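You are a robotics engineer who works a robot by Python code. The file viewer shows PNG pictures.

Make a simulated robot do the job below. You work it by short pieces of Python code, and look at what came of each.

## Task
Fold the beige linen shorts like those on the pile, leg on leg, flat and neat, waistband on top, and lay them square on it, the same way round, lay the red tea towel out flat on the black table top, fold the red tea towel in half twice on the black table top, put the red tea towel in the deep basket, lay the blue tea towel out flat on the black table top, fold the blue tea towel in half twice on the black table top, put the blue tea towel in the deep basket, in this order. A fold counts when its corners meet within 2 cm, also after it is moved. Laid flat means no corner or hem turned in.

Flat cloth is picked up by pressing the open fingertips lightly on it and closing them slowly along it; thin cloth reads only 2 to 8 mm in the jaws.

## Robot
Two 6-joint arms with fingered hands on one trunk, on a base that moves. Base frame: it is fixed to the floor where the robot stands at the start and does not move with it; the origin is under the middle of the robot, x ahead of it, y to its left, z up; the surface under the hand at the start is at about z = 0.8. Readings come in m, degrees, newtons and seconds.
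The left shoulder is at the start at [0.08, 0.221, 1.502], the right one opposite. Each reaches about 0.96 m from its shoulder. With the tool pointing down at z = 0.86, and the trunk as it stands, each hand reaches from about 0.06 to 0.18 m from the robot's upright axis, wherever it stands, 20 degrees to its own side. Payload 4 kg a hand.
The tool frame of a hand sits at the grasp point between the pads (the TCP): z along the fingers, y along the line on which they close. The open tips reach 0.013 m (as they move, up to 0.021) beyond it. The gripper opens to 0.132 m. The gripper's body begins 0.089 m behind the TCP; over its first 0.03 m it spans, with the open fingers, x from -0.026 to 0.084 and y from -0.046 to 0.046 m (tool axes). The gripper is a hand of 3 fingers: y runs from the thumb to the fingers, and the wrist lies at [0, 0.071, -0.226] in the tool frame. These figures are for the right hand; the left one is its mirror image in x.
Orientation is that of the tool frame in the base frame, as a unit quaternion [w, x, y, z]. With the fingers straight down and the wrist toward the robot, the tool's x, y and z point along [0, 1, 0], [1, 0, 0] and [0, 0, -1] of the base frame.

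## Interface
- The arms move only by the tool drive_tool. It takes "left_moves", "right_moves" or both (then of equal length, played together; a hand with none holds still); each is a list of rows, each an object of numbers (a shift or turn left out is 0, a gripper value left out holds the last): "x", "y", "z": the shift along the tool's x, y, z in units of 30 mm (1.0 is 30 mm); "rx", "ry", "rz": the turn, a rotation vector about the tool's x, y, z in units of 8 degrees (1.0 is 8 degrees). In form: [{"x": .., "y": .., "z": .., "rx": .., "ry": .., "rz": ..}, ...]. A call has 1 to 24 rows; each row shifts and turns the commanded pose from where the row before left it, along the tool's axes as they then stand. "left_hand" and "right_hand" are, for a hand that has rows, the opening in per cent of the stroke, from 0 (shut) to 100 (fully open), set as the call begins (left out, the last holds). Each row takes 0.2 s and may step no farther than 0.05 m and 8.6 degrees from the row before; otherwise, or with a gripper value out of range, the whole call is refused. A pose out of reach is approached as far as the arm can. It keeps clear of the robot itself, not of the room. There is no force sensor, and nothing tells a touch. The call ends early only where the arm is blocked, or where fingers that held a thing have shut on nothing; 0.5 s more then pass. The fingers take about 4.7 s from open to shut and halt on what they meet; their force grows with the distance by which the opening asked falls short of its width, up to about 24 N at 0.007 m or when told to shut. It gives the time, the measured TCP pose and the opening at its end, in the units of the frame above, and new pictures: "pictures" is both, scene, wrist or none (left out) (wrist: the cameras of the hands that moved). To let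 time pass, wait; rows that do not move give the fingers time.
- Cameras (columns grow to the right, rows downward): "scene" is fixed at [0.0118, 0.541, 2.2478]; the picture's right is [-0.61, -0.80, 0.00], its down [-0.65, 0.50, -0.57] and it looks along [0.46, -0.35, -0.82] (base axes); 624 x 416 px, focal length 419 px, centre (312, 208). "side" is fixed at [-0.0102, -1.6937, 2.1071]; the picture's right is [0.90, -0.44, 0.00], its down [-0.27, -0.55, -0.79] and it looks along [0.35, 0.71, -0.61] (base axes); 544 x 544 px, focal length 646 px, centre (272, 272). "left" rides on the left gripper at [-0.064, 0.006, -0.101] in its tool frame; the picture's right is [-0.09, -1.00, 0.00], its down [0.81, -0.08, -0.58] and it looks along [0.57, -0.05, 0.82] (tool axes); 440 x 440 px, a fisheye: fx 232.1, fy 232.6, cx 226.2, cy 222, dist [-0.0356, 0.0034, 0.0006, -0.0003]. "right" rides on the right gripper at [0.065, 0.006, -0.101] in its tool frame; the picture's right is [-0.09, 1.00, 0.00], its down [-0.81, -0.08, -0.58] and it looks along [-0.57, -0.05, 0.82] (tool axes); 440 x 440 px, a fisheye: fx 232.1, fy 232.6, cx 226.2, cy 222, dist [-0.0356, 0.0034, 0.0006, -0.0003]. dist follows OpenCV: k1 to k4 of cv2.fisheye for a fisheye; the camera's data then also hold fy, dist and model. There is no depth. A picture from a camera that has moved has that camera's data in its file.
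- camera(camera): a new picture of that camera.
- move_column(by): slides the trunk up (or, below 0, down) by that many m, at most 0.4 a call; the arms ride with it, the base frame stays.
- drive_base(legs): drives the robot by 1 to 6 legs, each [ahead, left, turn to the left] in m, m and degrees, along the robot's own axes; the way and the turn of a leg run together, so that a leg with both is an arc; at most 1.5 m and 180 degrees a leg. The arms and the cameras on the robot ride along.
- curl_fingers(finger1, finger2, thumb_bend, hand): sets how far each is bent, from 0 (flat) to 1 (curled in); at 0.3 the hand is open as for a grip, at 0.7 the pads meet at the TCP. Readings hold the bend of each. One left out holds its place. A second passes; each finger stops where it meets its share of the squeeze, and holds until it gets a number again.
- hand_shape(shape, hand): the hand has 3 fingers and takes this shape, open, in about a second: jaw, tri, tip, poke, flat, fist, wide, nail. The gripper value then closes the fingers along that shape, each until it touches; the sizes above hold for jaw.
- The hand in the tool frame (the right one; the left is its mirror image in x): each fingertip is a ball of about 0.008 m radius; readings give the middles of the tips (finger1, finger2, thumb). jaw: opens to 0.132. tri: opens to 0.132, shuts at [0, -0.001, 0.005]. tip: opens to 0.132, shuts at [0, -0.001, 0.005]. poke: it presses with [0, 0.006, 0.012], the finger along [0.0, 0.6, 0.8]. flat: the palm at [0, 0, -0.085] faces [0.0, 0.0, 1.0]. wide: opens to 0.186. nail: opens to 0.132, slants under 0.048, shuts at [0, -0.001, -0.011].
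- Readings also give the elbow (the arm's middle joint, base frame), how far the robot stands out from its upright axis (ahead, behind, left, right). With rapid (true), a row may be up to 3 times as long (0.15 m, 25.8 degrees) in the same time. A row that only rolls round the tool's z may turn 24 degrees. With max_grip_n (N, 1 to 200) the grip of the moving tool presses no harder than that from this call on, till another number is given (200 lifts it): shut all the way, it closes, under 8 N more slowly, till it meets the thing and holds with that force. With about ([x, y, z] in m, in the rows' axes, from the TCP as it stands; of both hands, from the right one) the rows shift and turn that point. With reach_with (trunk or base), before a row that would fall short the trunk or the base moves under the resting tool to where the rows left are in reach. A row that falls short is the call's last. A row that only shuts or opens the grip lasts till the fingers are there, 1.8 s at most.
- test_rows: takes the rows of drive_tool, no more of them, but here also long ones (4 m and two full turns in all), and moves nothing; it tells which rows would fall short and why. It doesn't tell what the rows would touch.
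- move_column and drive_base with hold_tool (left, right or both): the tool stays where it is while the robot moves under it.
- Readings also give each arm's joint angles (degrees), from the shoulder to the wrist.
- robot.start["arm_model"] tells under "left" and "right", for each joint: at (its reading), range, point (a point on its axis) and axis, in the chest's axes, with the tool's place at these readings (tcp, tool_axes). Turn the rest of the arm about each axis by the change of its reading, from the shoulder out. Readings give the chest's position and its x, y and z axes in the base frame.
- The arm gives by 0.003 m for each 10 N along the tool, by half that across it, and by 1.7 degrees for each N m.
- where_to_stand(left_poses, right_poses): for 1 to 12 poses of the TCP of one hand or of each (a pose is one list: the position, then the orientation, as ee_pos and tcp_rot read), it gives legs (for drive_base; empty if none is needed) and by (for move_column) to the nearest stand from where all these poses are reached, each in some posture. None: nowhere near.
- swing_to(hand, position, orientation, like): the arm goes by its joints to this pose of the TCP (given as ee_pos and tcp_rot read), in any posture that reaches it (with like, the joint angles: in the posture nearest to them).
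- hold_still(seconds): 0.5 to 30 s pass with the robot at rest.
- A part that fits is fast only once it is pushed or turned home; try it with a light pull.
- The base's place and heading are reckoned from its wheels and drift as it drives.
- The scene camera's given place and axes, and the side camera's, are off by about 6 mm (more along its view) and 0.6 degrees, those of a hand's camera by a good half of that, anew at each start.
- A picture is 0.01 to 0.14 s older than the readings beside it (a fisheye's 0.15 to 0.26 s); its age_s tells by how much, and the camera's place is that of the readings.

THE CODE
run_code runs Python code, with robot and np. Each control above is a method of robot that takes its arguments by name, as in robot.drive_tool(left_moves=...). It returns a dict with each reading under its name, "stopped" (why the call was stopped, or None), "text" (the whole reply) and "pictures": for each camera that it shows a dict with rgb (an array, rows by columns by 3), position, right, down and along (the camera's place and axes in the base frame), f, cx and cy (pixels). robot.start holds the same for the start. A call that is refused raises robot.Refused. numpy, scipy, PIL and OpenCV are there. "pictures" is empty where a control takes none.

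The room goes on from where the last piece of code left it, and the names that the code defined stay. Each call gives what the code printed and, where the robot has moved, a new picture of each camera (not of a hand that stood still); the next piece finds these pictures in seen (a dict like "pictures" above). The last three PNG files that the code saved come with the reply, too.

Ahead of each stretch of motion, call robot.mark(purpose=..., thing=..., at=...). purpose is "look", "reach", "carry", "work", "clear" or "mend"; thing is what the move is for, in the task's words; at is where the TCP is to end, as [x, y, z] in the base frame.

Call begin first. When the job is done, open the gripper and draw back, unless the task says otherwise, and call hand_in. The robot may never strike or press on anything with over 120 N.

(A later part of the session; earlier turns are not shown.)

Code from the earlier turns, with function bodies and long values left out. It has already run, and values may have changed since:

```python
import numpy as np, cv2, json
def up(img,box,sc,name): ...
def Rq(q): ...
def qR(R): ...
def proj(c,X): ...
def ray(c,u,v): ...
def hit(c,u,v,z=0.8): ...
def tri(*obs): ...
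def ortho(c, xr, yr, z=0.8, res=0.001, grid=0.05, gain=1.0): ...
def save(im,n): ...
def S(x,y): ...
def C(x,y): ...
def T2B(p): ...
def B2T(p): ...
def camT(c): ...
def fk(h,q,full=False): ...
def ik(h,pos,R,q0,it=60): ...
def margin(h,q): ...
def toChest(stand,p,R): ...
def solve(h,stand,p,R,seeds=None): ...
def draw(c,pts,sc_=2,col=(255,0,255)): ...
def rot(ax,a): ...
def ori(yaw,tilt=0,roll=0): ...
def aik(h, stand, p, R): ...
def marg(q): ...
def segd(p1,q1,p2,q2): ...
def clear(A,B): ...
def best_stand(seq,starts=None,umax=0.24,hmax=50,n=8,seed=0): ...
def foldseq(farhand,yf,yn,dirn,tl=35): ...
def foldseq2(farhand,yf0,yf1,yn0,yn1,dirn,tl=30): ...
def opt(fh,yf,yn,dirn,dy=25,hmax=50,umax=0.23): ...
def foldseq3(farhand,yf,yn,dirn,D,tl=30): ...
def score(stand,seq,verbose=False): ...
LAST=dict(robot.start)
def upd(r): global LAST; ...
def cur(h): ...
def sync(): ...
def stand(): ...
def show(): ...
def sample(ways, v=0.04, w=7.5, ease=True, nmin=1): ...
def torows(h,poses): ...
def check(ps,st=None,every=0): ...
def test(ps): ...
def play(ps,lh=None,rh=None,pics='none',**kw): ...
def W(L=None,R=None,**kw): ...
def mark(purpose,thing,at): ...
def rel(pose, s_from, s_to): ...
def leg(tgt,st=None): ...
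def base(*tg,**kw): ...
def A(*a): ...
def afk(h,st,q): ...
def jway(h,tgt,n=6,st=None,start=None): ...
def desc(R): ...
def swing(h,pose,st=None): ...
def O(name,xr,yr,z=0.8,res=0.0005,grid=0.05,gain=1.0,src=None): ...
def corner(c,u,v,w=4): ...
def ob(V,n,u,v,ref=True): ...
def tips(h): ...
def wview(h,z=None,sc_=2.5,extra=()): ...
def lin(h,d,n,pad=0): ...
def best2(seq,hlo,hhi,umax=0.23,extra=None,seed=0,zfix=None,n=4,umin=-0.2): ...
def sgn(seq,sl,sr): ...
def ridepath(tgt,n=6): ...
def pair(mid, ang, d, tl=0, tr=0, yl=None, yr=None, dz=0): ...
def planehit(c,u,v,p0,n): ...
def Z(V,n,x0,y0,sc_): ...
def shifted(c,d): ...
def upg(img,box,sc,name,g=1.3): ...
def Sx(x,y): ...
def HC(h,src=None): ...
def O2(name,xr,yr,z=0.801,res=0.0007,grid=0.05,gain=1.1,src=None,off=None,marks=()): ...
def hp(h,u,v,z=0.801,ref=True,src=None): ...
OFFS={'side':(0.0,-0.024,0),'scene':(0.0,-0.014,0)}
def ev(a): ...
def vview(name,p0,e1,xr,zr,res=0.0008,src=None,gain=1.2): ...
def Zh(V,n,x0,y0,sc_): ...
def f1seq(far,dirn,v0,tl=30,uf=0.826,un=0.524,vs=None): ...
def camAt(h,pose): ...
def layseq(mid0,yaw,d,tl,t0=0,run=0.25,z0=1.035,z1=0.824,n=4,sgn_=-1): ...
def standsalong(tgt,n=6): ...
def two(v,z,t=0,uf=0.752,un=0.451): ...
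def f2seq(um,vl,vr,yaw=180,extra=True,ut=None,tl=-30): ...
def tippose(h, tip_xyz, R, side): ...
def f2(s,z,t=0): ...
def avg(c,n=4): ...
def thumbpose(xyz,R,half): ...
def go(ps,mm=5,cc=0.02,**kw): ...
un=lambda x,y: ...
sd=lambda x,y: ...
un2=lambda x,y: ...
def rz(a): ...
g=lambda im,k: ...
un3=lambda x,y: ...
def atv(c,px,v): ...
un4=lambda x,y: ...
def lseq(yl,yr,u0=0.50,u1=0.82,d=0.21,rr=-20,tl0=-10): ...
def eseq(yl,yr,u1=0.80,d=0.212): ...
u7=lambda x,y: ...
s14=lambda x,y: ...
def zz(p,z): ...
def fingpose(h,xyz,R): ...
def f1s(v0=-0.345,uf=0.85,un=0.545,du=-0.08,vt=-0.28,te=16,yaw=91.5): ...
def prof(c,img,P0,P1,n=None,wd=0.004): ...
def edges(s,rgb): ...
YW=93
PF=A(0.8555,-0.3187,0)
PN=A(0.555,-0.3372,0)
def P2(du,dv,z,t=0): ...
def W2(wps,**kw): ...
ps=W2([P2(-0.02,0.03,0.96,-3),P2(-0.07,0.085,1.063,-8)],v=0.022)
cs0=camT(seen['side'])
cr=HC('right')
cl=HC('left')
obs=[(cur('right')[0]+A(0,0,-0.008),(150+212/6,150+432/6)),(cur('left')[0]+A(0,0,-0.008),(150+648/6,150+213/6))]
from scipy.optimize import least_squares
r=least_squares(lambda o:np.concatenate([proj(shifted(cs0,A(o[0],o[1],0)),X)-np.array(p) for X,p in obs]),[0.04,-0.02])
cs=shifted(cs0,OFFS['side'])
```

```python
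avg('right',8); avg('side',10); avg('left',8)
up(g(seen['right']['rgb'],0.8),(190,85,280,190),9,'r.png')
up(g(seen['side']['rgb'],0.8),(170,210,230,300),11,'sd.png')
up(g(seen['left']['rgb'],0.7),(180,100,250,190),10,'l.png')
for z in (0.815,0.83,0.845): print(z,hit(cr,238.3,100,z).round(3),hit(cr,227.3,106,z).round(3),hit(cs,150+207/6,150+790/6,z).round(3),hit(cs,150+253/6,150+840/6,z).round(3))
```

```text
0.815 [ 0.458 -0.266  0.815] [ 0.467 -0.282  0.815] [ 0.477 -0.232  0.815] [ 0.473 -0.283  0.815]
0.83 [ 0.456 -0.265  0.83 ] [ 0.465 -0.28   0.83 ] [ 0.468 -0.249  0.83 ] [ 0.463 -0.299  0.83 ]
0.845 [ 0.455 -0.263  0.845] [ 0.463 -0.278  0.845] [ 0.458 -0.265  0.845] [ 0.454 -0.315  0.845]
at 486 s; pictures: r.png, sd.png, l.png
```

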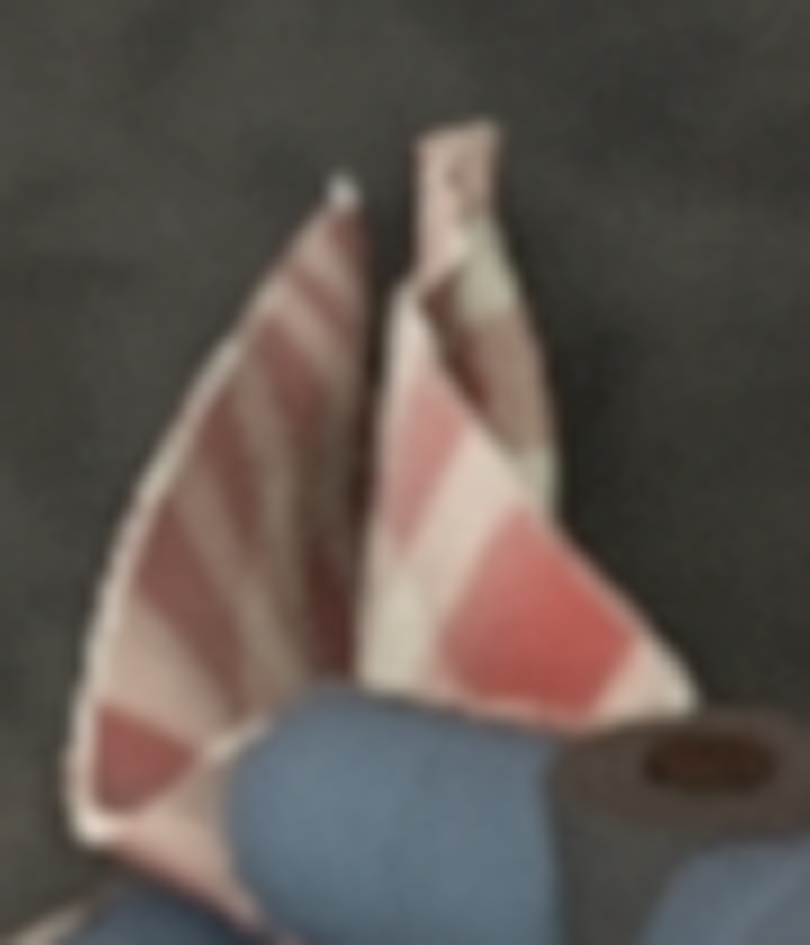

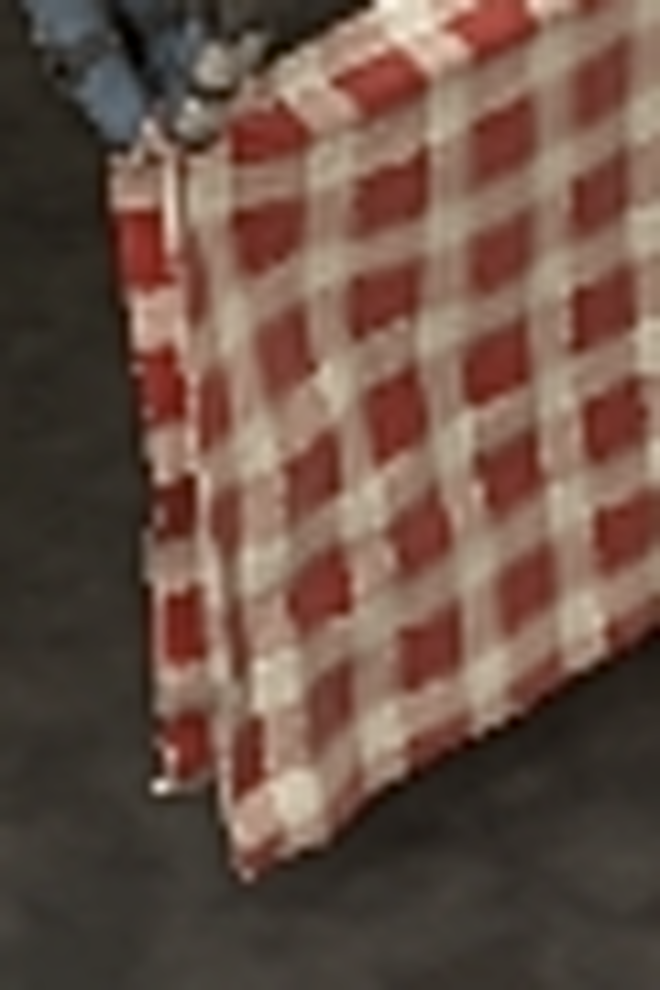

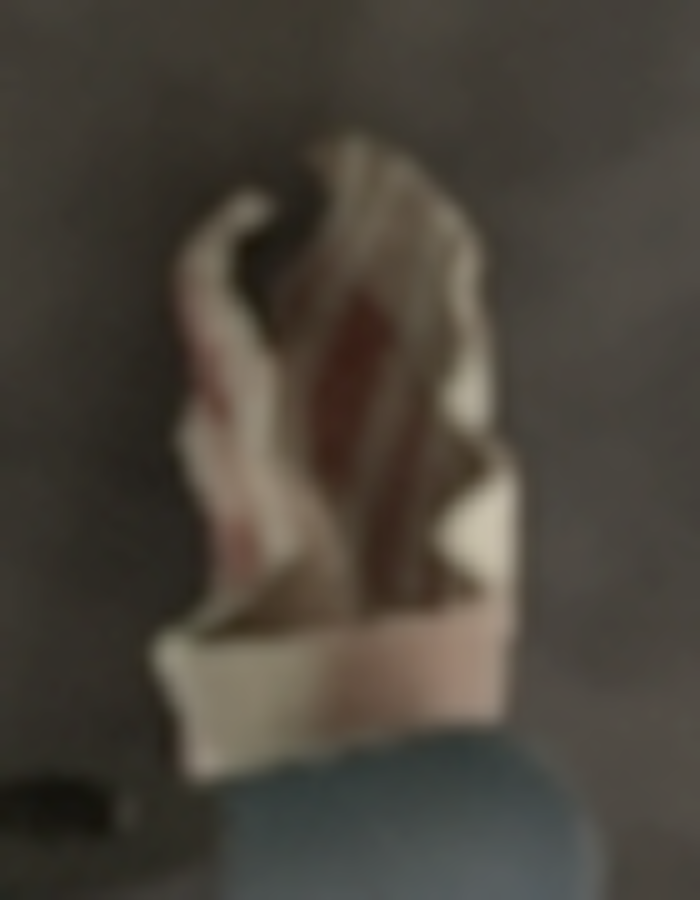

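```python
d0=0.085
wp=[P2(-0.072,d0-0.035,1.050,-5),P2(-0.076,d0-0.080,1.030,-2),P2(-0.083,d0-0.16,0.955,5),P2(-0.09,d0-0.24,0.868,13),P2(-0.092,d0-0.272,0.828,18)]
ps=W2(wp,v=0.02); check(ps,every=4)
mark('work','red tea towel',wp[-1][0][0])
go(ps); show(); print(LAST['left_fingertips'],LAST['right_fingertips'])
avg('left',3); avg('right',3); avg('side',3)
save(np.hstack([cv2.resize(g(seen[h]['rgb'],0.8)[60:400,:],None,fx=1.7,fy=1.7,interpolation=cv2.INTER_CUBIC) for h in('left','right')]),'o.png')
up(seen['side']['rgb'],(170,210,330,340),6,'sd.png')
```

```text
0 {'left': [41.0, 6.0, 124.0, 37.0, -96.0, 141.0], 'right': [-62.0, 16.0, 110.0, -46.0, -104.0, -126.0]} 0.065
4 {'left': [30.0, 11.0, 112.0, 27.0, -91.0, 145.0], 'right': [-50.0, 18.0, 103.0, -37.0, -97.0, -129.0]} 0.121
8 {'left': [23.0, 16.0, 97.0, 21.0, -83.0, 147.0], 'right': [-42.0, 20.0, 91.0, -29.0, -88.0, -130.0]} 0.13
12 {'left': [18.0, 24.0, 77.0, 16.0, -73.0, 148.0], 'right': [-35.0, 25.0, 74.0, -23.0, -78.0, -132.0]} 0.14
16 {'left': [14.0, 37.0, 45.0, 13.0, -59.0, 149.0], 'right': [-29.0, 36.0, 48.0, -19.0, -65.0, -133.0]} 0.153
19 {'left': [12.0, 51.0, 4.0, 12.0, -46.0, 149.0], 'right': [-26.0, 51.0, 9.0, -18.0, -49.0, -131.0]} 0.162
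rows 20 margin (-10.1, 'left', 19, [12.0, 51.0, 4.0, 12.0, -46.0, 149.0]) clear (0.065, 0) jump 22 minj4 4
rows 20 margin (-10.1, 'left', 19, [12.0, 51.0, 4.0, 12.0, -46.0, 149.0]) clear (0.065, 0) jump 22 minj4 4
Traceback (most recent call last):
  File "code248", line 5, in <module>
    go(ps); show(); print(LAST['left_fingertips'],LAST['right_fingertips'])
    ~~^^^^
  File "code188", line 4, in go
    if m[0]<mm or m[1]<cc: raise RuntimeError('path not OK %s'%(m,))
                           ^^^^^^^^^^^^^^^^^^^^^^^^^^^^^^^^^^^^^^^^^
RuntimeError: path not OK (-10.1, 0.065, np.float64(21.828907057393494))
at 486 s; pictures: none, as the robot has not moved
```

```python
d0=0.108
wp=[P2(-0.071,d0,1.061,-7),P2(-0.072,d0-0.030,1.049,-5),P2(-0.076,d0-0.075,1.029,-2),P2(-0.083,d0-0.155,0.955,5),P2(-0.09,d0-0.235,0.868,12),P2(-0.094,d0-0.268,0.828,16)]
ps=W2(wp,v=0.02); 
go(ps); show(); print(LAST['left_fingertips'],LAST['right_fingertips'])
avg('left',3); avg('right',3); avg('side',3)
save(np.hstack([cv2.resize(g(seen[h]['rgb'],0.8)[60:400,:],None,fx=1.7,fy=1.7,interpolation=cv2.INTER_CUBIC) for h in('left','right')]),'o.png')
up(seen['side']['rgb'],(170,210,330,340),6,'sd.png')
```

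```text
rows 21 margin (8.4, 'right', 1, [-65.0, 16.0, 111.0, -47.0, -107.0, -125.0]) clear (0.047, 1) jump 10 minj4 28
t 491.4 stand [0.237, 0.071, -74.1, 1.452]
left [0.7615, -0.4791, 0.828] (92.8, 16.0, -0.1) cmd-meas [-0.0, 0.4, -0.0] w 0.0 bend [0.73, 0.7, 0.7] q [12.8, 41.7, 0.0, 32.3, 12.7, -52.6, 148.4]
right [0.462, -0.498, 0.8265] (93.0, 16.1, -0.2) cmd-meas [-1.0, 0.8, 1.5] w 0.0 bend [0.71, 0.71, 0.71] q [-28.4, 39.4, 0.0, 36.2, -18.2, -58.1, -131.5]
[[-0.0119, 0.0009, 0.0025], [0.0119, 0.0065, 0.0057], [0.0001, -0.0061, 0.0041]] [[0.0121, 0.0041, 0.0059], [-0.012, 0.0058, 0.0058], [-0.0002, -0.0071, 0.0043]]
at 491 s; pictures: scene, right, left, side, o.png, sd.png
```

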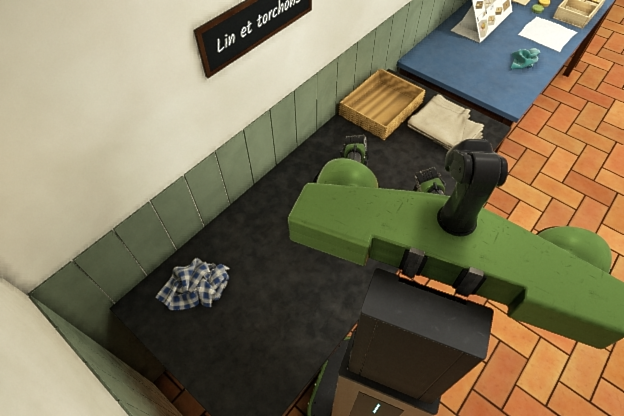

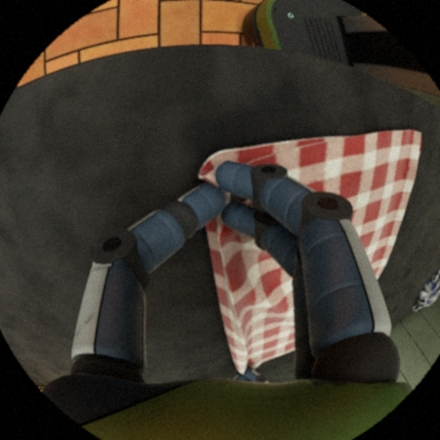

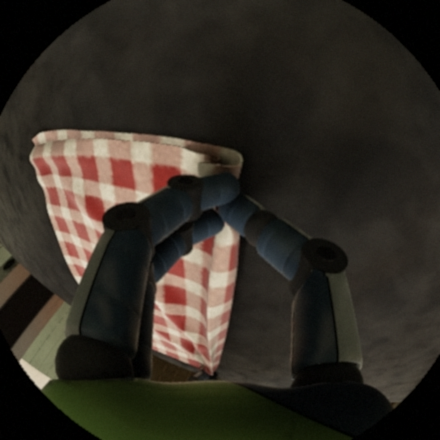

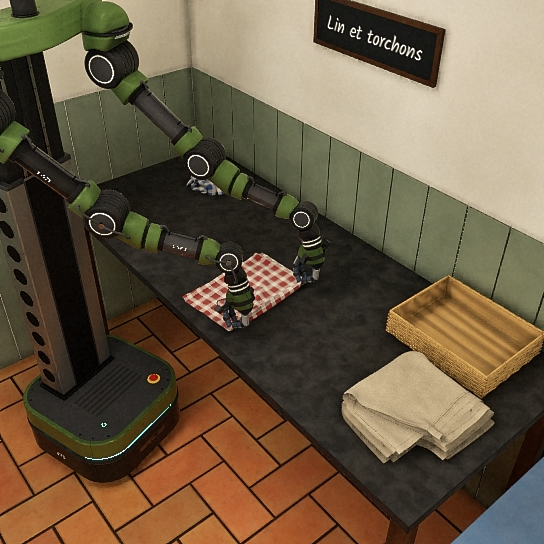

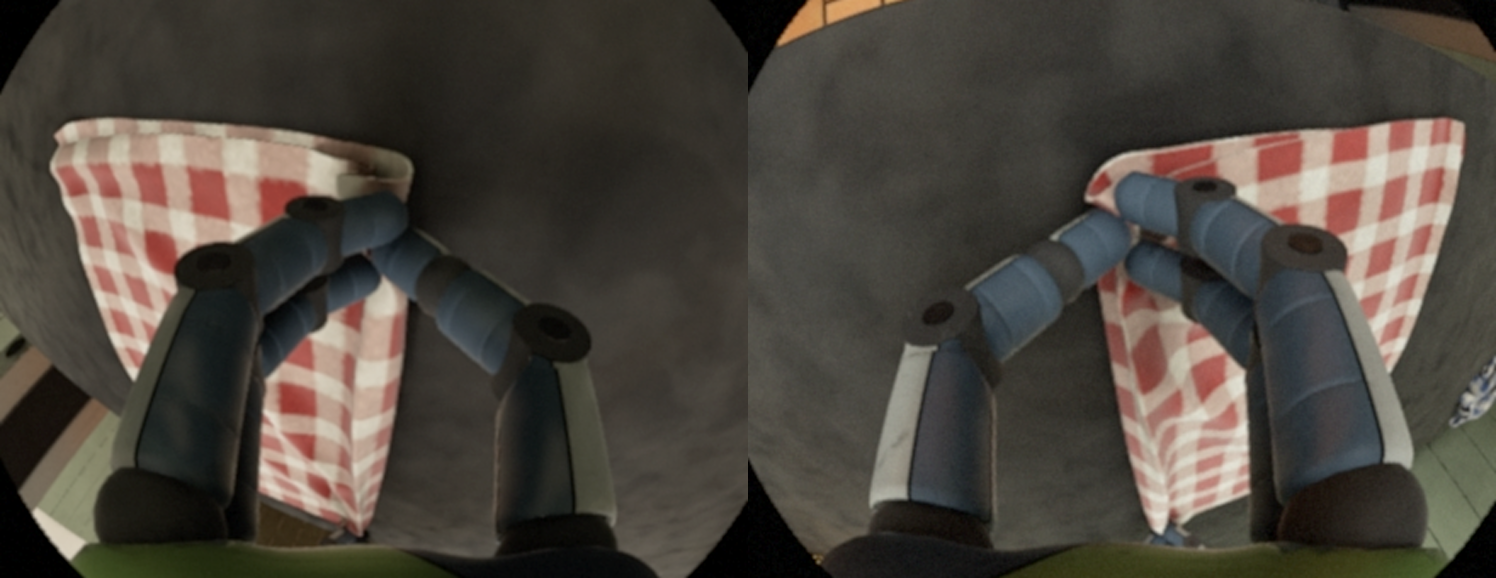

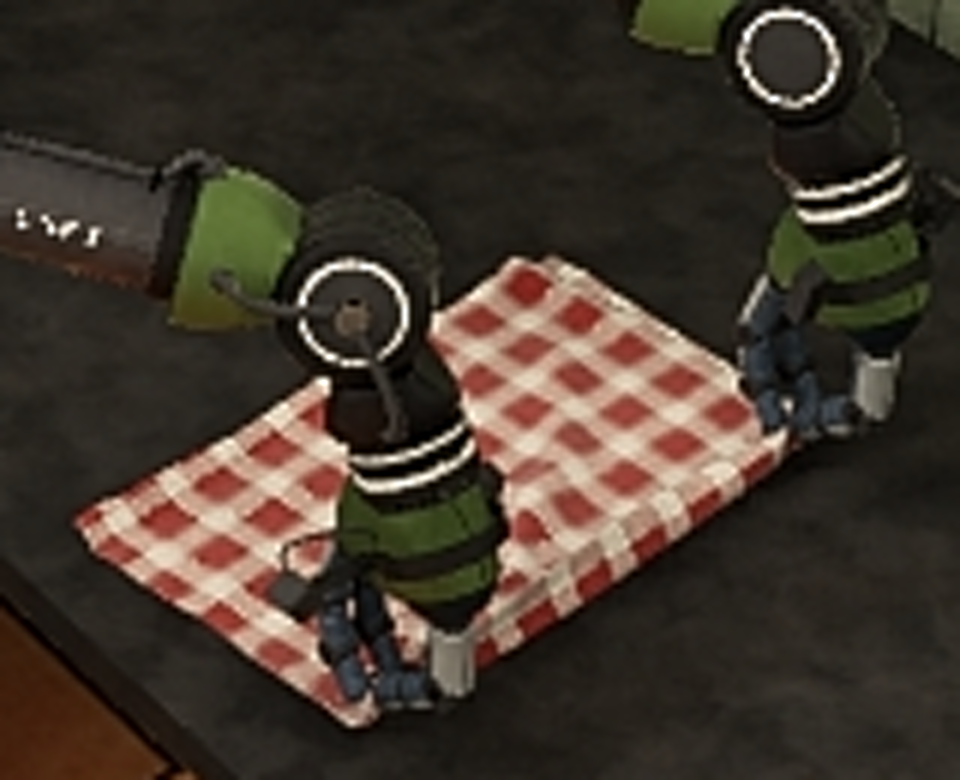

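```python
avg('left',6); avg('right',6)
a=O2('left',(0.68,0.84),(-0.53,-0.20),z=0.804,res=0.0003,grid=0.02); b=O2('right',(0.40,0.56),(-0.53,-0.20),z=0.804,res=0.0003,grid=0.02)
save(np.vstack([a,b]),'o.png')
```

```text
at 491 s; pictures: o.png
```

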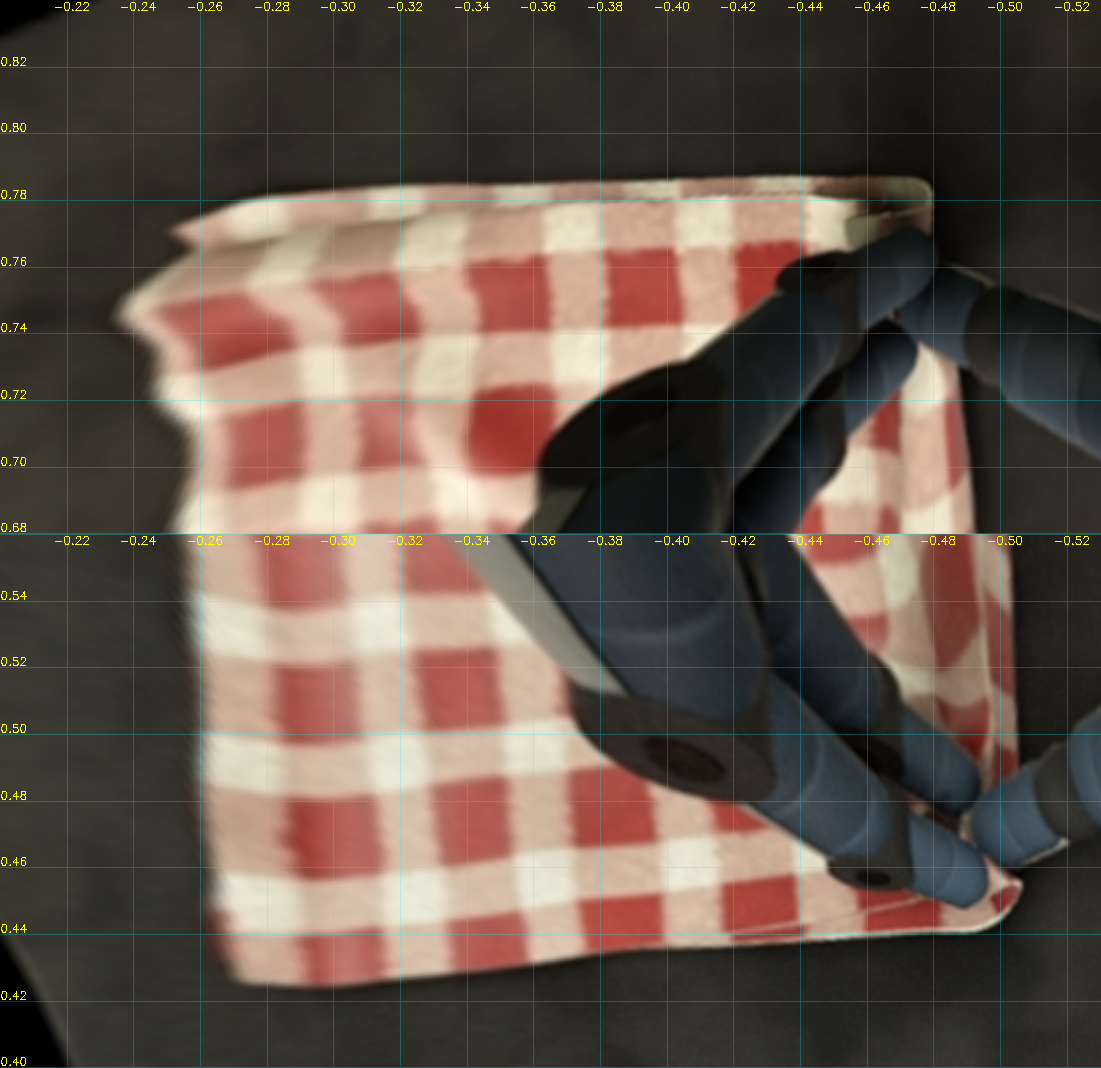

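```python
mark('clear','red tea towel',A(0.76,-0.30,0.88))
go({h:lin(h,(0,0,0.002),5) for h in('left','right')},lh=14,rh=14)
ps=W(L=[(A(0.762,-0.475,0.86),ori(93,10)),(A(0.755,-0.40,0.885),ori(93,0)),(A(0.745,-0.31,0.875),ori(93,0))],R=[(A(0.462,-0.494,0.86),ori(93,10)),(A(0.46,-0.42,0.885),ori(93,0)),(A(0.455,-0.33,0.875),ori(93,0))],v=0.025)
go(ps); show()
avg('left',6); avg('right',6); avg('side',6)
save(np.hstack([cv2.resize(g(seen[h]['rgb'],0.8)[60:400,:],None,fx=1.7,fy=1.7,interpolation=cv2.INTER_CUBIC) for h in('left','right')]),'p.png')
a=O2('left',(0.68,0.84),(-0.53,-0.20),z=0.804,res=0.0003,grid=0.02); b=O2('right',(0.40,0.56),(-0.53,-0.20),z=0.804,res=0.0003,grid=0.02)
save(np.vstack([a,b]),'o.png')
up(seen['side']['rgb'],(170,220,330,350),6,'sd.png')
```

```text
rows 5 margin (14.4, 'left', 0, [13.0, 43.0, 28.0, 13.0, -51.0, 148.0]) clear (0.157, 0) jump 0 minj4 28
rows 10 margin (23.7, 'left', 0, [13.0, 38.0, 40.0, 14.0, -55.0, 148.0]) clear (0.107, 9) jump 16 minj4 40
t 497.1 stand [0.237, 0.071, -74.1, 1.452]
left [0.7448, -0.3098, 0.8747] (92.9, 0.1, -0.1) cmd-meas [0.2, -0.2, 0.3] w 0.0186 bend [0.65, 0.64, 0.64] q [26.6, 2.1, 0.0, 98.0, 25.8, -69.2, 137.9]
right [0.4549, -0.3301, 0.874] (93.1, 0.1, -0.1) cmd-meas [0.1, 0.1, 1.0] w 0.0186 bend [0.64, 0.64, 0.65] q [-48.7, 9.7, 0.0, 88.5, -35.0, -78.7, -117.6]
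at 497 s; pictures: scene, right, left, side, p.png, o.png, sd.png
```

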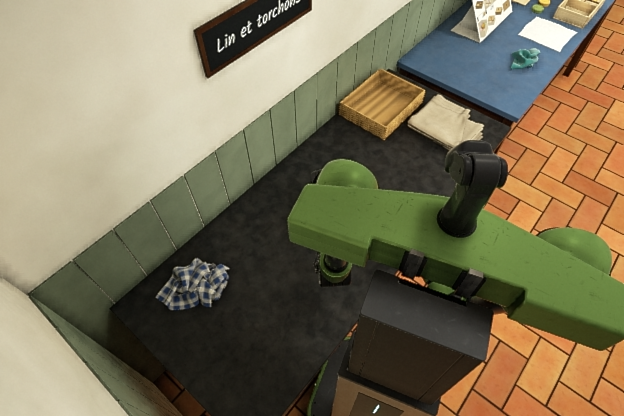

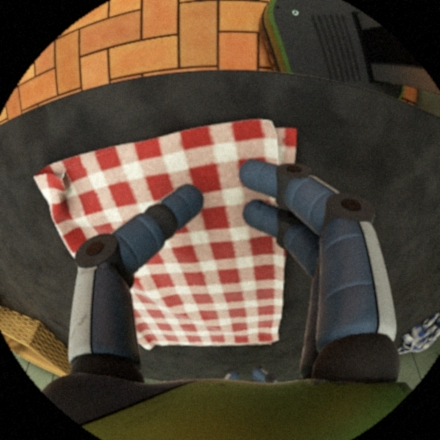

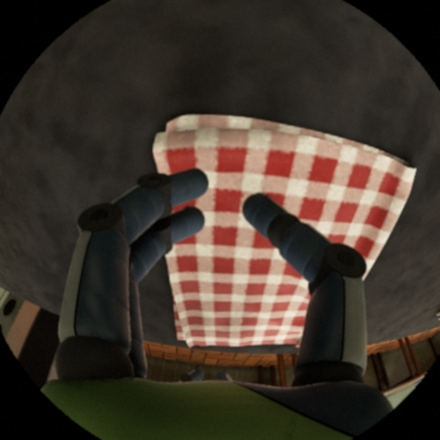

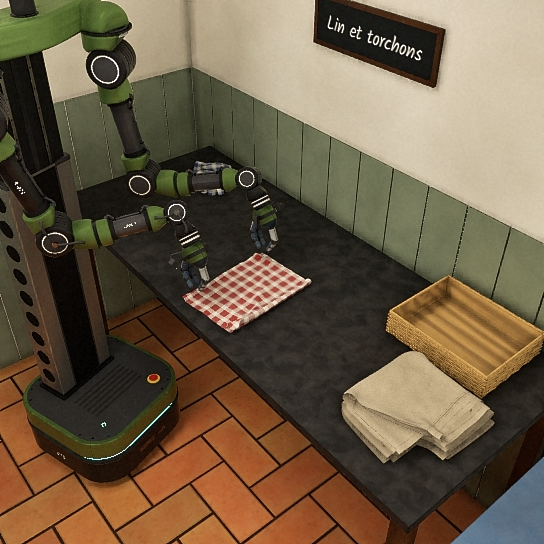

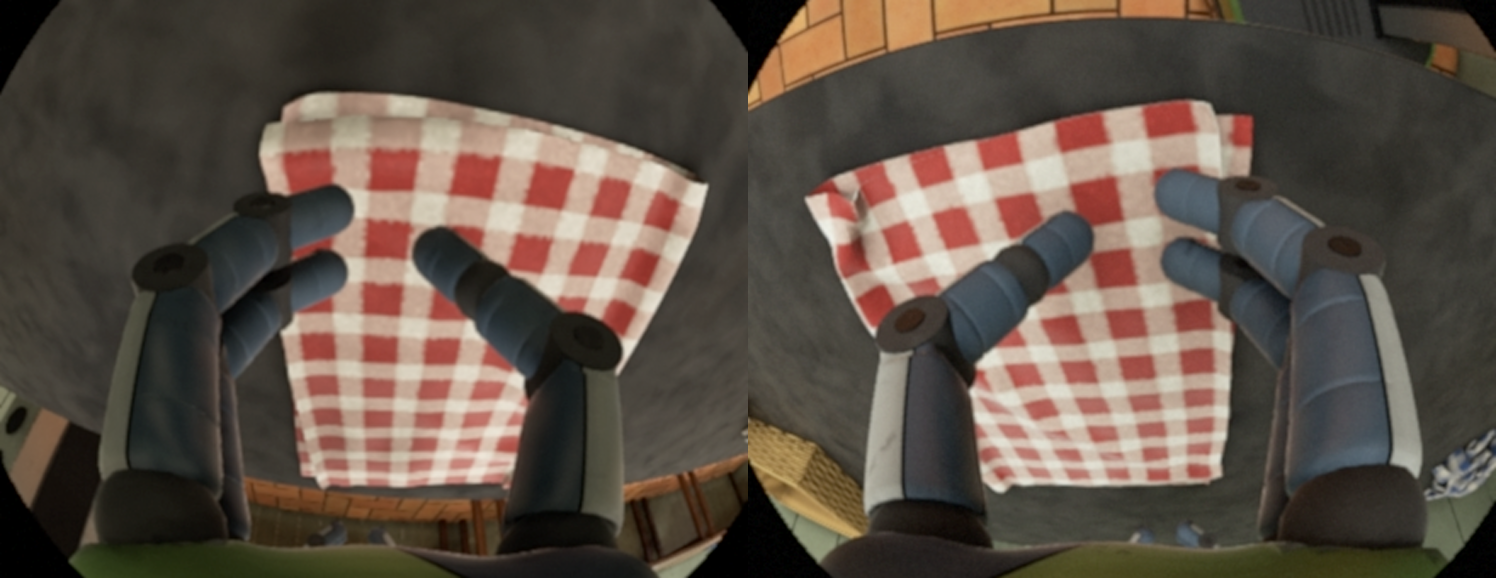

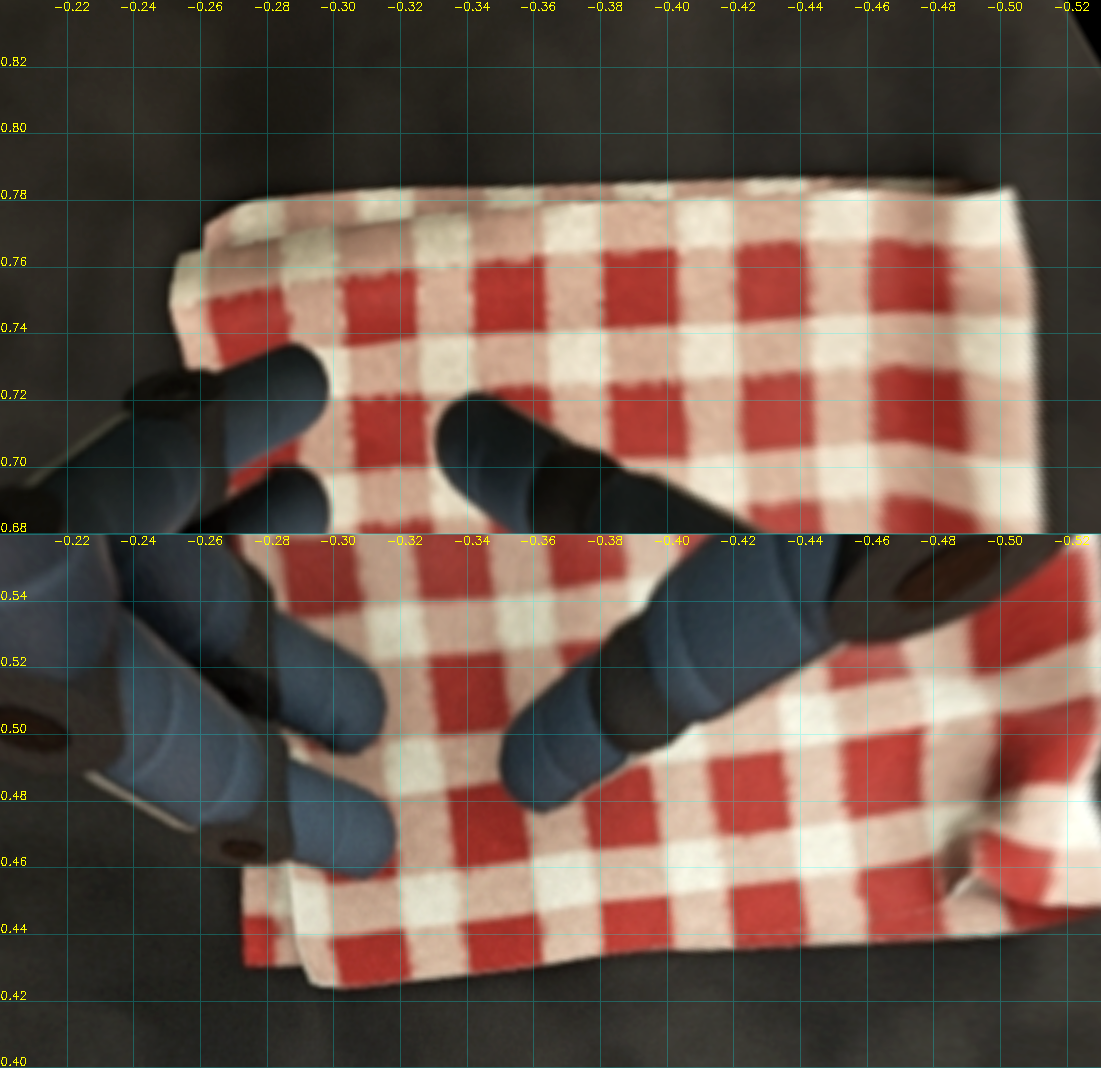

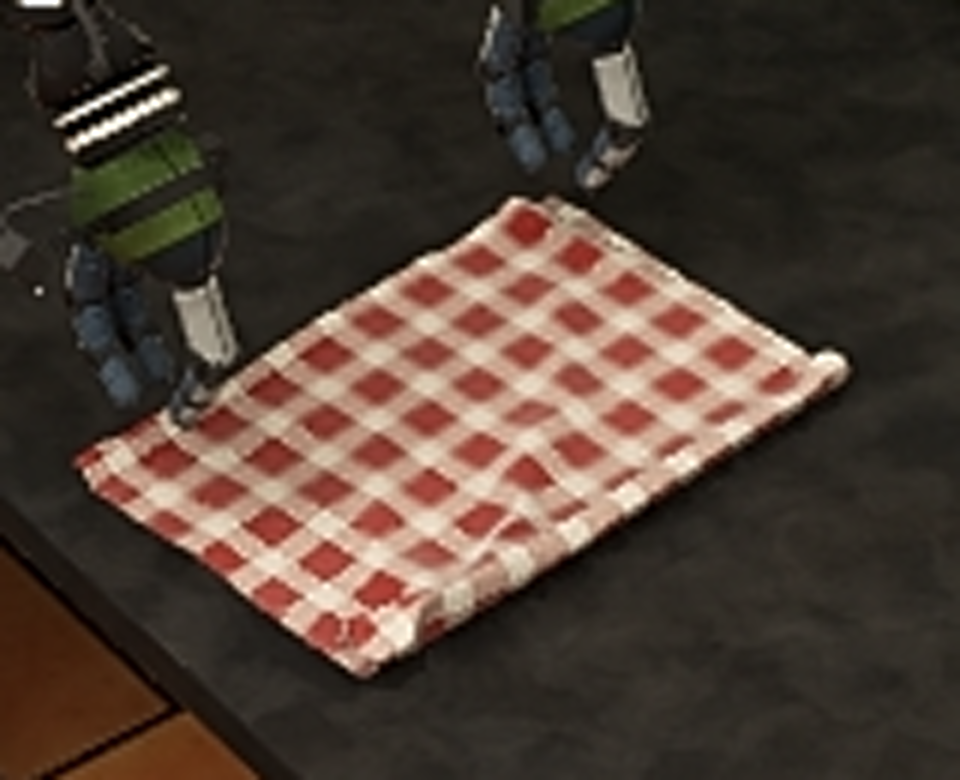

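```python
mark('mend','red tea towel',A(0.462,-0.32,0.816))
ps=W(R=[(A(0.456,-0.335,0.835),ori(93)),(A(0.456,-0.335,0.8153),ori(93))],v=0.015); go(ps); show()
def nearview(fn):
    avg('right',4); return O2('right',(0.41,0.51),(-0.54,-0.24),z=0.804,res=0.0003,grid=0.02)
i0=nearview(0)
go({'right':lin('right',(0.004,0.007,0),3)}); show()
i1=nearview(0)
save(np.vstack([i0,i1]),'o.png')
```

```text
rows 6 margin (37.2, 'right', 0, [-49.0, 10.0, 87.0, -35.0, -78.0, -117.0]) clear (0.107, 0) jump 2 minj4 77
t 498.6 stand [0.237, 0.071, -74.1, 1.452]
left [0.7445, -0.3103, 0.8748] (92.9, 0.1, -0.1) cmd-meas [0.5, 0.3, 0.2] w 0.0186 bend [0.65, 0.64, 0.64] q [26.6, 2.1, 0.0, 98.0, 25.8, -69.2, 138.0]
right [0.4562, -0.3359, 0.8164] (93.1, 0.1, -0.1) cmd-meas [-0.2, 0.9, -1.1] w 0.0186 bend [0.64, 0.64, 0.65] q [-48.1, 10.8, 0.0, 77.4, -36.5, -70.2, -112.1]
rows 3 margin (44.3, 'right', 2, [-49.0, 11.0, 77.0, -37.0, -71.0, -110.0]) clear (0.107, 2) jump 0 minj4 77
t 499.6 stand [0.237, 0.071, -74.1, 1.452]
left [0.7445, -0.3104, 0.8747] (92.9, 0.1, -0.1) cmd-meas [0.5, 0.4, 0.3] w 0.0186 bend [0.65, 0.64, 0.64] q [26.6, 2.1, 0.0, 98.0, 25.8, -69.2, 138.0]
right [0.4608, -0.3293, 0.8161] (93.1, -0.1, -0.1) cmd-meas [-0.8, 1.3, -0.8] w 0.0194 bend [0.65, 0.64, 0.65] q [-49.2, 11.0, 0.0, 77.1, -36.9, -70.7, -111.0]
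at 500 s; pictures: scene, right, side, o.png
```

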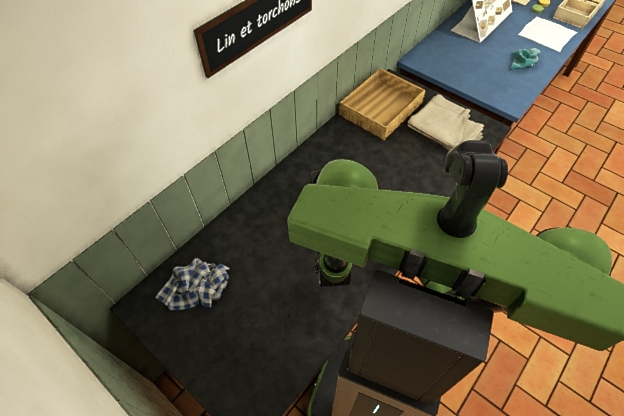

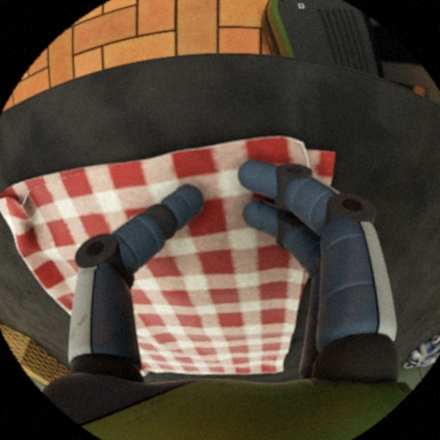

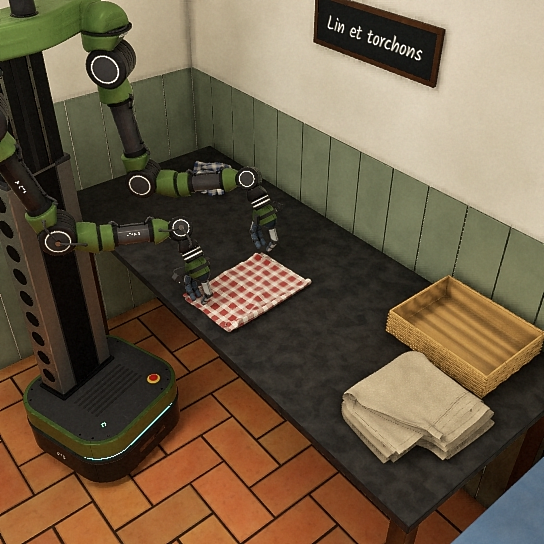

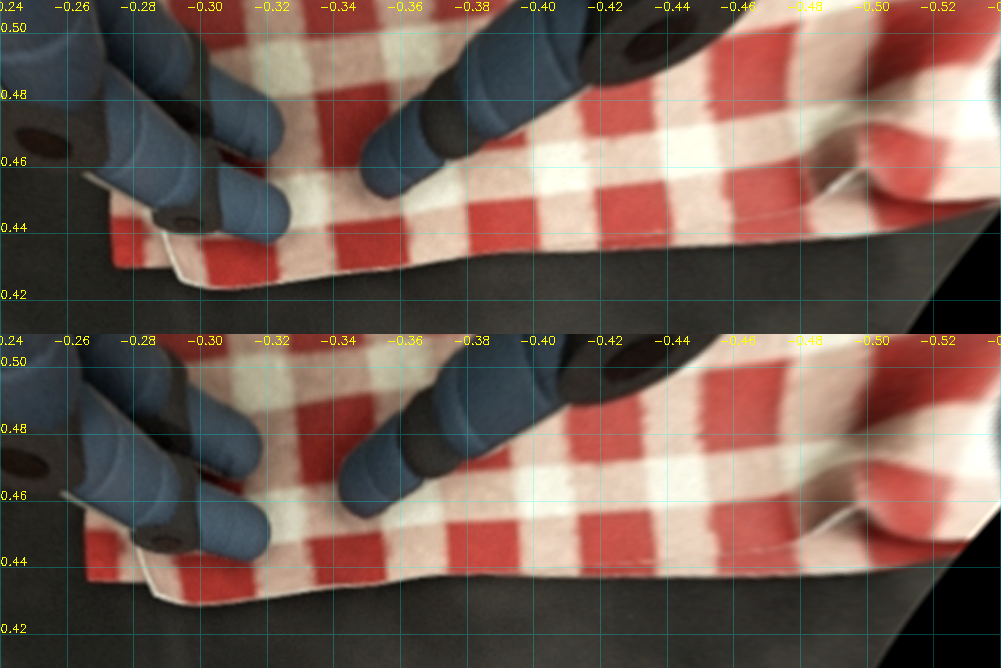

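```python
st=stand()
for yl,tl,rl in [(80,-15,0),(75,-20,0),(70,-20,10),(80,-25,15)]:
  for yr,tr in [(93,0),(93,15),(70,0)]:
    print(yl,tl,rl,yr,tr,end=' '); score(st,[((A(0.452,-0.315,0.82),ori(yl,tl,rl)),(A(0.468,-0.535,0.815),ori(yr,tr)))],True)
ps=W(R=[(A(0.461,-0.332,0.85),ori(93)),(A(0.462,-0.45,0.875),ori(90)),(A(0.465,-0.525,0.86),ori(88))],v=0.025)
go(ps); avg('right',5)
up(g(seen['right']['rgb'],0.8),(110,90,380,330),4,'r.png')
save(O2('right',(0.41,0.56),(-0.58,-0.40),z=0.806,res=0.0002,grid=0.02),'o.png')
```

```text
80 -15 0 93 0 {'left': [-15.0, -21.0, 105.0, 16.0, -31.0, 160.0], 'right': [-31.0, 37.0, 35.0, -37.0, -48.0, -117.0]} clr 0.073
80 -15 0 93 15 {'left': [-15.0, -21.0, 105.0, 16.0, -31.0, 160.0], 'right': [-27.0, 50.0, 5.0, -21.0, -47.0, -128.0]} clr 0.129
80 -15 0 70 0 {'left': [-15.0, -21.0, 105.0, 16.0, -31.0, 160.0], 'right': [-32.0, 48.0, 12.0, -46.0, -55.0, -87.0]} clr 0.083
75 -20 0 93 0 {'left': [-12.0, -22.0, 105.0, 36.0, -29.0, 137.0], 'right': [-31.0, 37.0, 35.0, -37.0, -48.0, -117.0]} clr 0.083
75 -20 0 93 15 {'left': [-12.0, -22.0, 105.0, 36.0, -29.0, 137.0], 'right': [-27.0, 50.0, 5.0, -21.0, -47.0, -128.0]} clr 0.139
75 -20 0 70 0 {'left': [-12.0, -22.0, 105.0, 36.0, -29.0, 137.0], 'right': [-32.0, 48.0, 12.0, -46.0, -55.0, -87.0]} clr 0.093
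70 -20 10 93 0 {'left': [-1.0, -18.0, 101.0, 56.0, -47.0, 120.0], 'right': [-31.0, 37.0, 35.0, -37.0, -48.0, -117.0]} clr 0.085
70 -20 10 93 15 {'left': [-1.0, -18.0, 101.0, 56.0, -47.0, 120.0], 'right': [-27.0, 50.0, 5.0, -21.0, -47.0, -128.0]} clr 0.139
70 -20 10 70 0 {'left': [-1.0, -18.0, 101.0, 56.0, -47.0, 120.0], 'right': [-32.0, 48.0, 12.0, -46.0, -55.0, -87.0]} clr 0.089
80 -25 15 93 0 {'left': [0.0, -21.0, 100.0, 65.0, -39.0, 117.0], 'right': [-31.0, 37.0, 35.0, -37.0, -48.0, -117.0]} clr 0.101
80 -25 15 93 15 {'left': [0.0, -21.0, 100.0, 65.0, -39.0, 117.0], 'right': [-27.0, 50.0, 5.0, -21.0, -47.0, -128.0]} clr 0.151
80 -25 15 70 0 {'left': [0.0, -21.0, 100.0, 65.0, -39.0, 117.0], 'right': [-32.0, 48.0, 12.0, -46.0, -55.0, -87.0]} clr 0.105
rows 11 margin (38.1, 'right', 10, [-32.0, 32.0, 52.0, -34.0, -61.0, -120.0]) clear (0.104, 1) jump 6 minj4 52
at 502 s; pictures: scene, right, side, r.png, o.png
```

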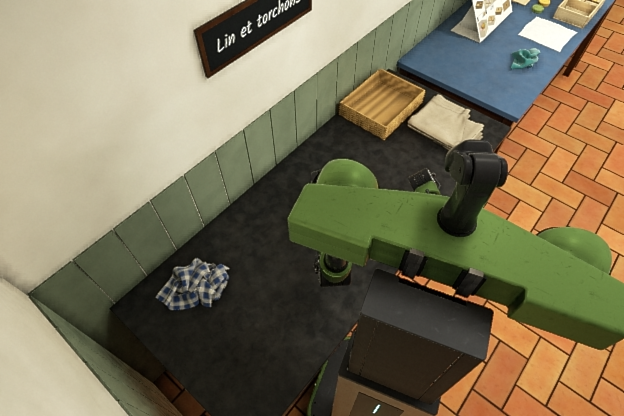

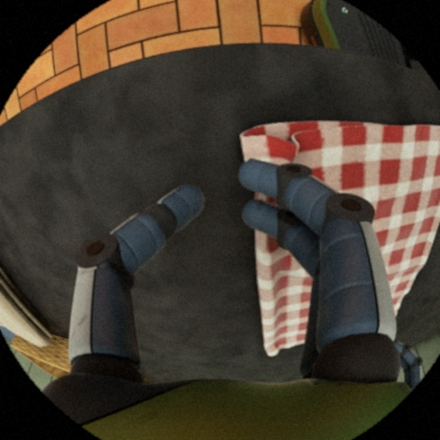

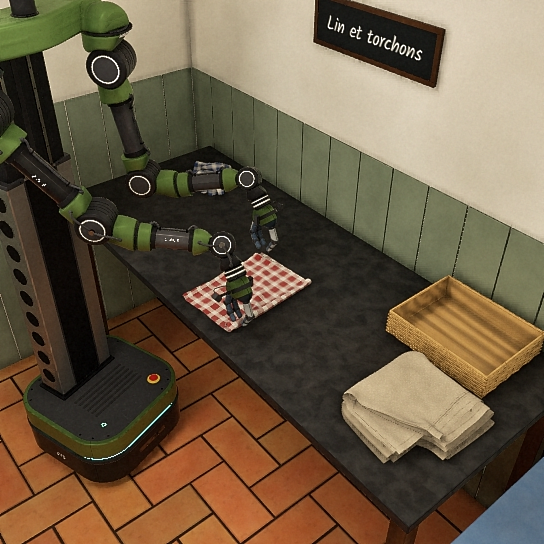

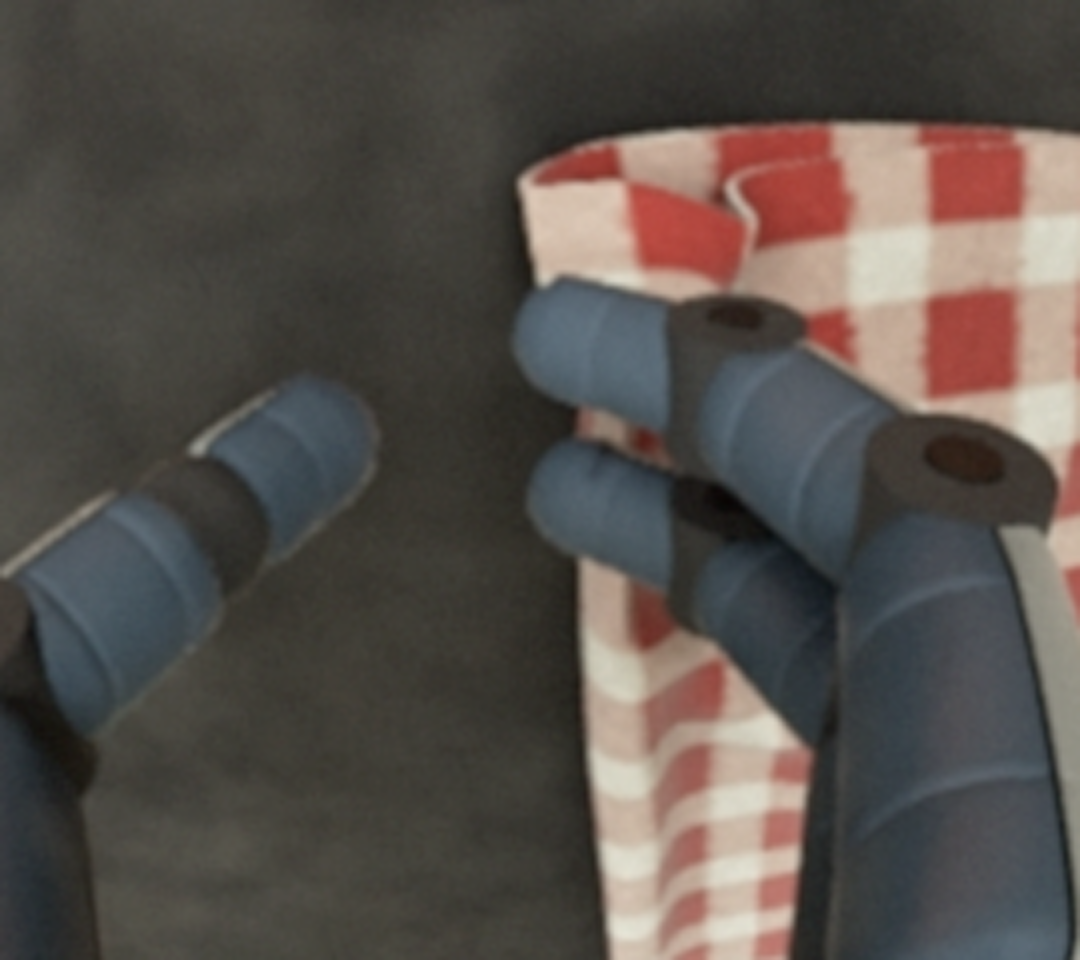

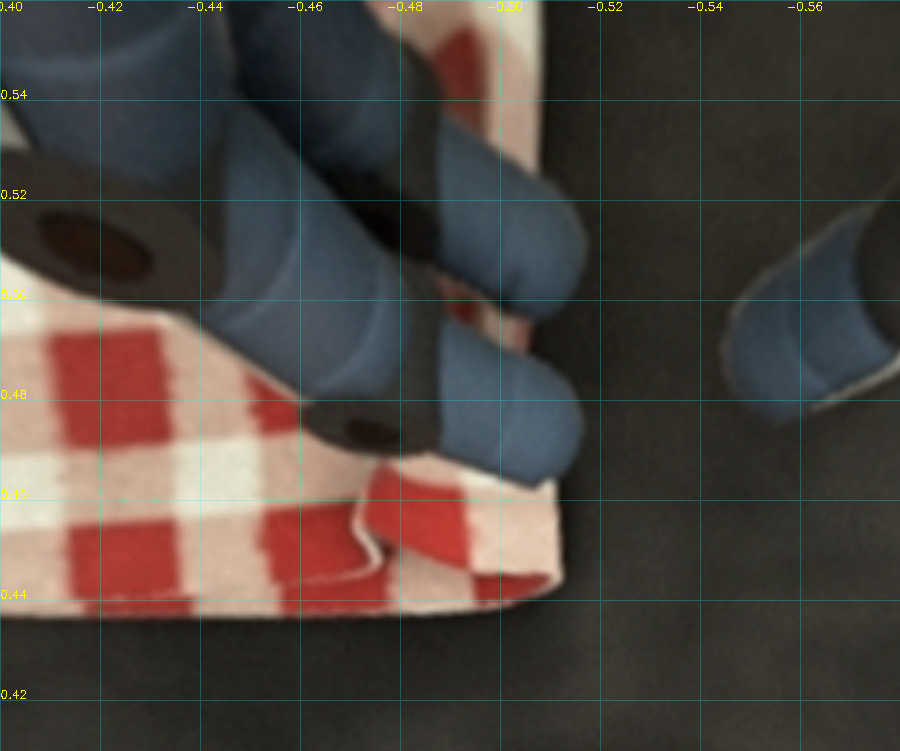

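```python
for o in [(95,-30,0),(90,-30,0),(85,-25,0),(95,-38,0),(90,-35,0)]:
    print(o,end=' '); score(st,[(fingpose('left',(0.452,-0.285,0.81),ori(*o)),(A(0.466,-0.52,0.815),ori(92)))],True)
RLs=ori(90,-33,0)
aR=fingpose('right',(0.465,-0.502,0.8085),ori(92)); print(aR[0])
l0=fingpose('left',(0.451,-0.305,0.835),RLs)
ps=W(L=[(A(0.60,-0.31,0.885),ori(90,-18)),l0],R=[(aR[0]+A(0,0,0.025),aR[1]),aR],v=0.02,w=5); check(ps,every=3)
```

```text
(95, -30, 0) {'left': [-27.0, -29.0, 104.0, -67.0, -16.0, -108.0], 'right': [-32.0, 34.0, 41.0, -36.0, -51.0, -117.0]} clr 0.099
(90, -30, 0) {'left': [-22.0, -29.0, 104.0, -47.0, -8.0, -131.0], 'right': [-32.0, 34.0, 41.0, -36.0, -51.0, -117.0]} clr 0.101
(85, -25, 0) {'left': [-18.0, -27.0, 106.0, 11.0, -14.0, 168.0], 'right': [-32.0, 34.0, 41.0, -36.0, -51.0, -117.0]} clr 0.091
(95, -38, 0) {'left': [-29.0, -30.0, 100.0, -110.0, -19.0, -65.0], 'right': [-32.0, 34.0, 41.0, -36.0, -51.0, -117.0]} clr 0.116
(90, -35, 0) {'left': [-23.0, -30.0, 102.0, -110.0, -7.0, -68.0], 'right': [-32.0, 34.0, 41.0, -36.0, -51.0, -117.0]} clr 0.111
[ 0.46570021 -0.51918603  0.8134    ]
0 {'left': [26.0, 0.0, 99.0, 26.0, -68.0, 138.0], 'right': [-32.0, 32.0, 52.0, -34.0, -60.0, -120.0]} 0.202
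3 {'left': [22.0, -8.0, 108.0, 30.0, -61.0, 138.0], 'right': [-32.0, 32.0, 51.0, -34.0, -58.0, -121.0]} 0.159
6 {'left': [16.0, -17.0, 113.0, 34.0, -51.0, 138.0], 'right': [-32.0, 32.0, 50.0, -34.0, -56.0, -121.0]} 0.126
9 {'left': [7.0, -23.0, 115.0, 35.0, -37.0, 140.0], 'right': [-32.0, 32.0, 47.0, -34.0, -55.0, -120.0]} 0.101
12 {'left': [-6.0, -27.0, 113.0, 27.0, -21.0, 151.0], 'right': [-32.0, 33.0, 44.0, -35.0, -53.0, -119.0]} 0.082
15 {'left': [-20.0, -28.0, 107.0, -31.0, -8.0, -148.0], 'right': [-32.0, 34.0, 41.0, -36.0, -51.0, -117.0]} 0.076
16 {'left': [-22.0, -28.0, 107.0, -46.0, -9.0, -132.0], 'right': [-32.0, 34.0, 41.0, -36.0, -51.0, -117.0]} 0.076
rows 17 margin (-5.8, 'left', 14, [-16.0, -28.0, 109.0, -2.0, -10.0, -178.0]) clear (0.076, 16) jump 338 minj4 41
at 502 s; pictures: none, as the robot has not moved
```

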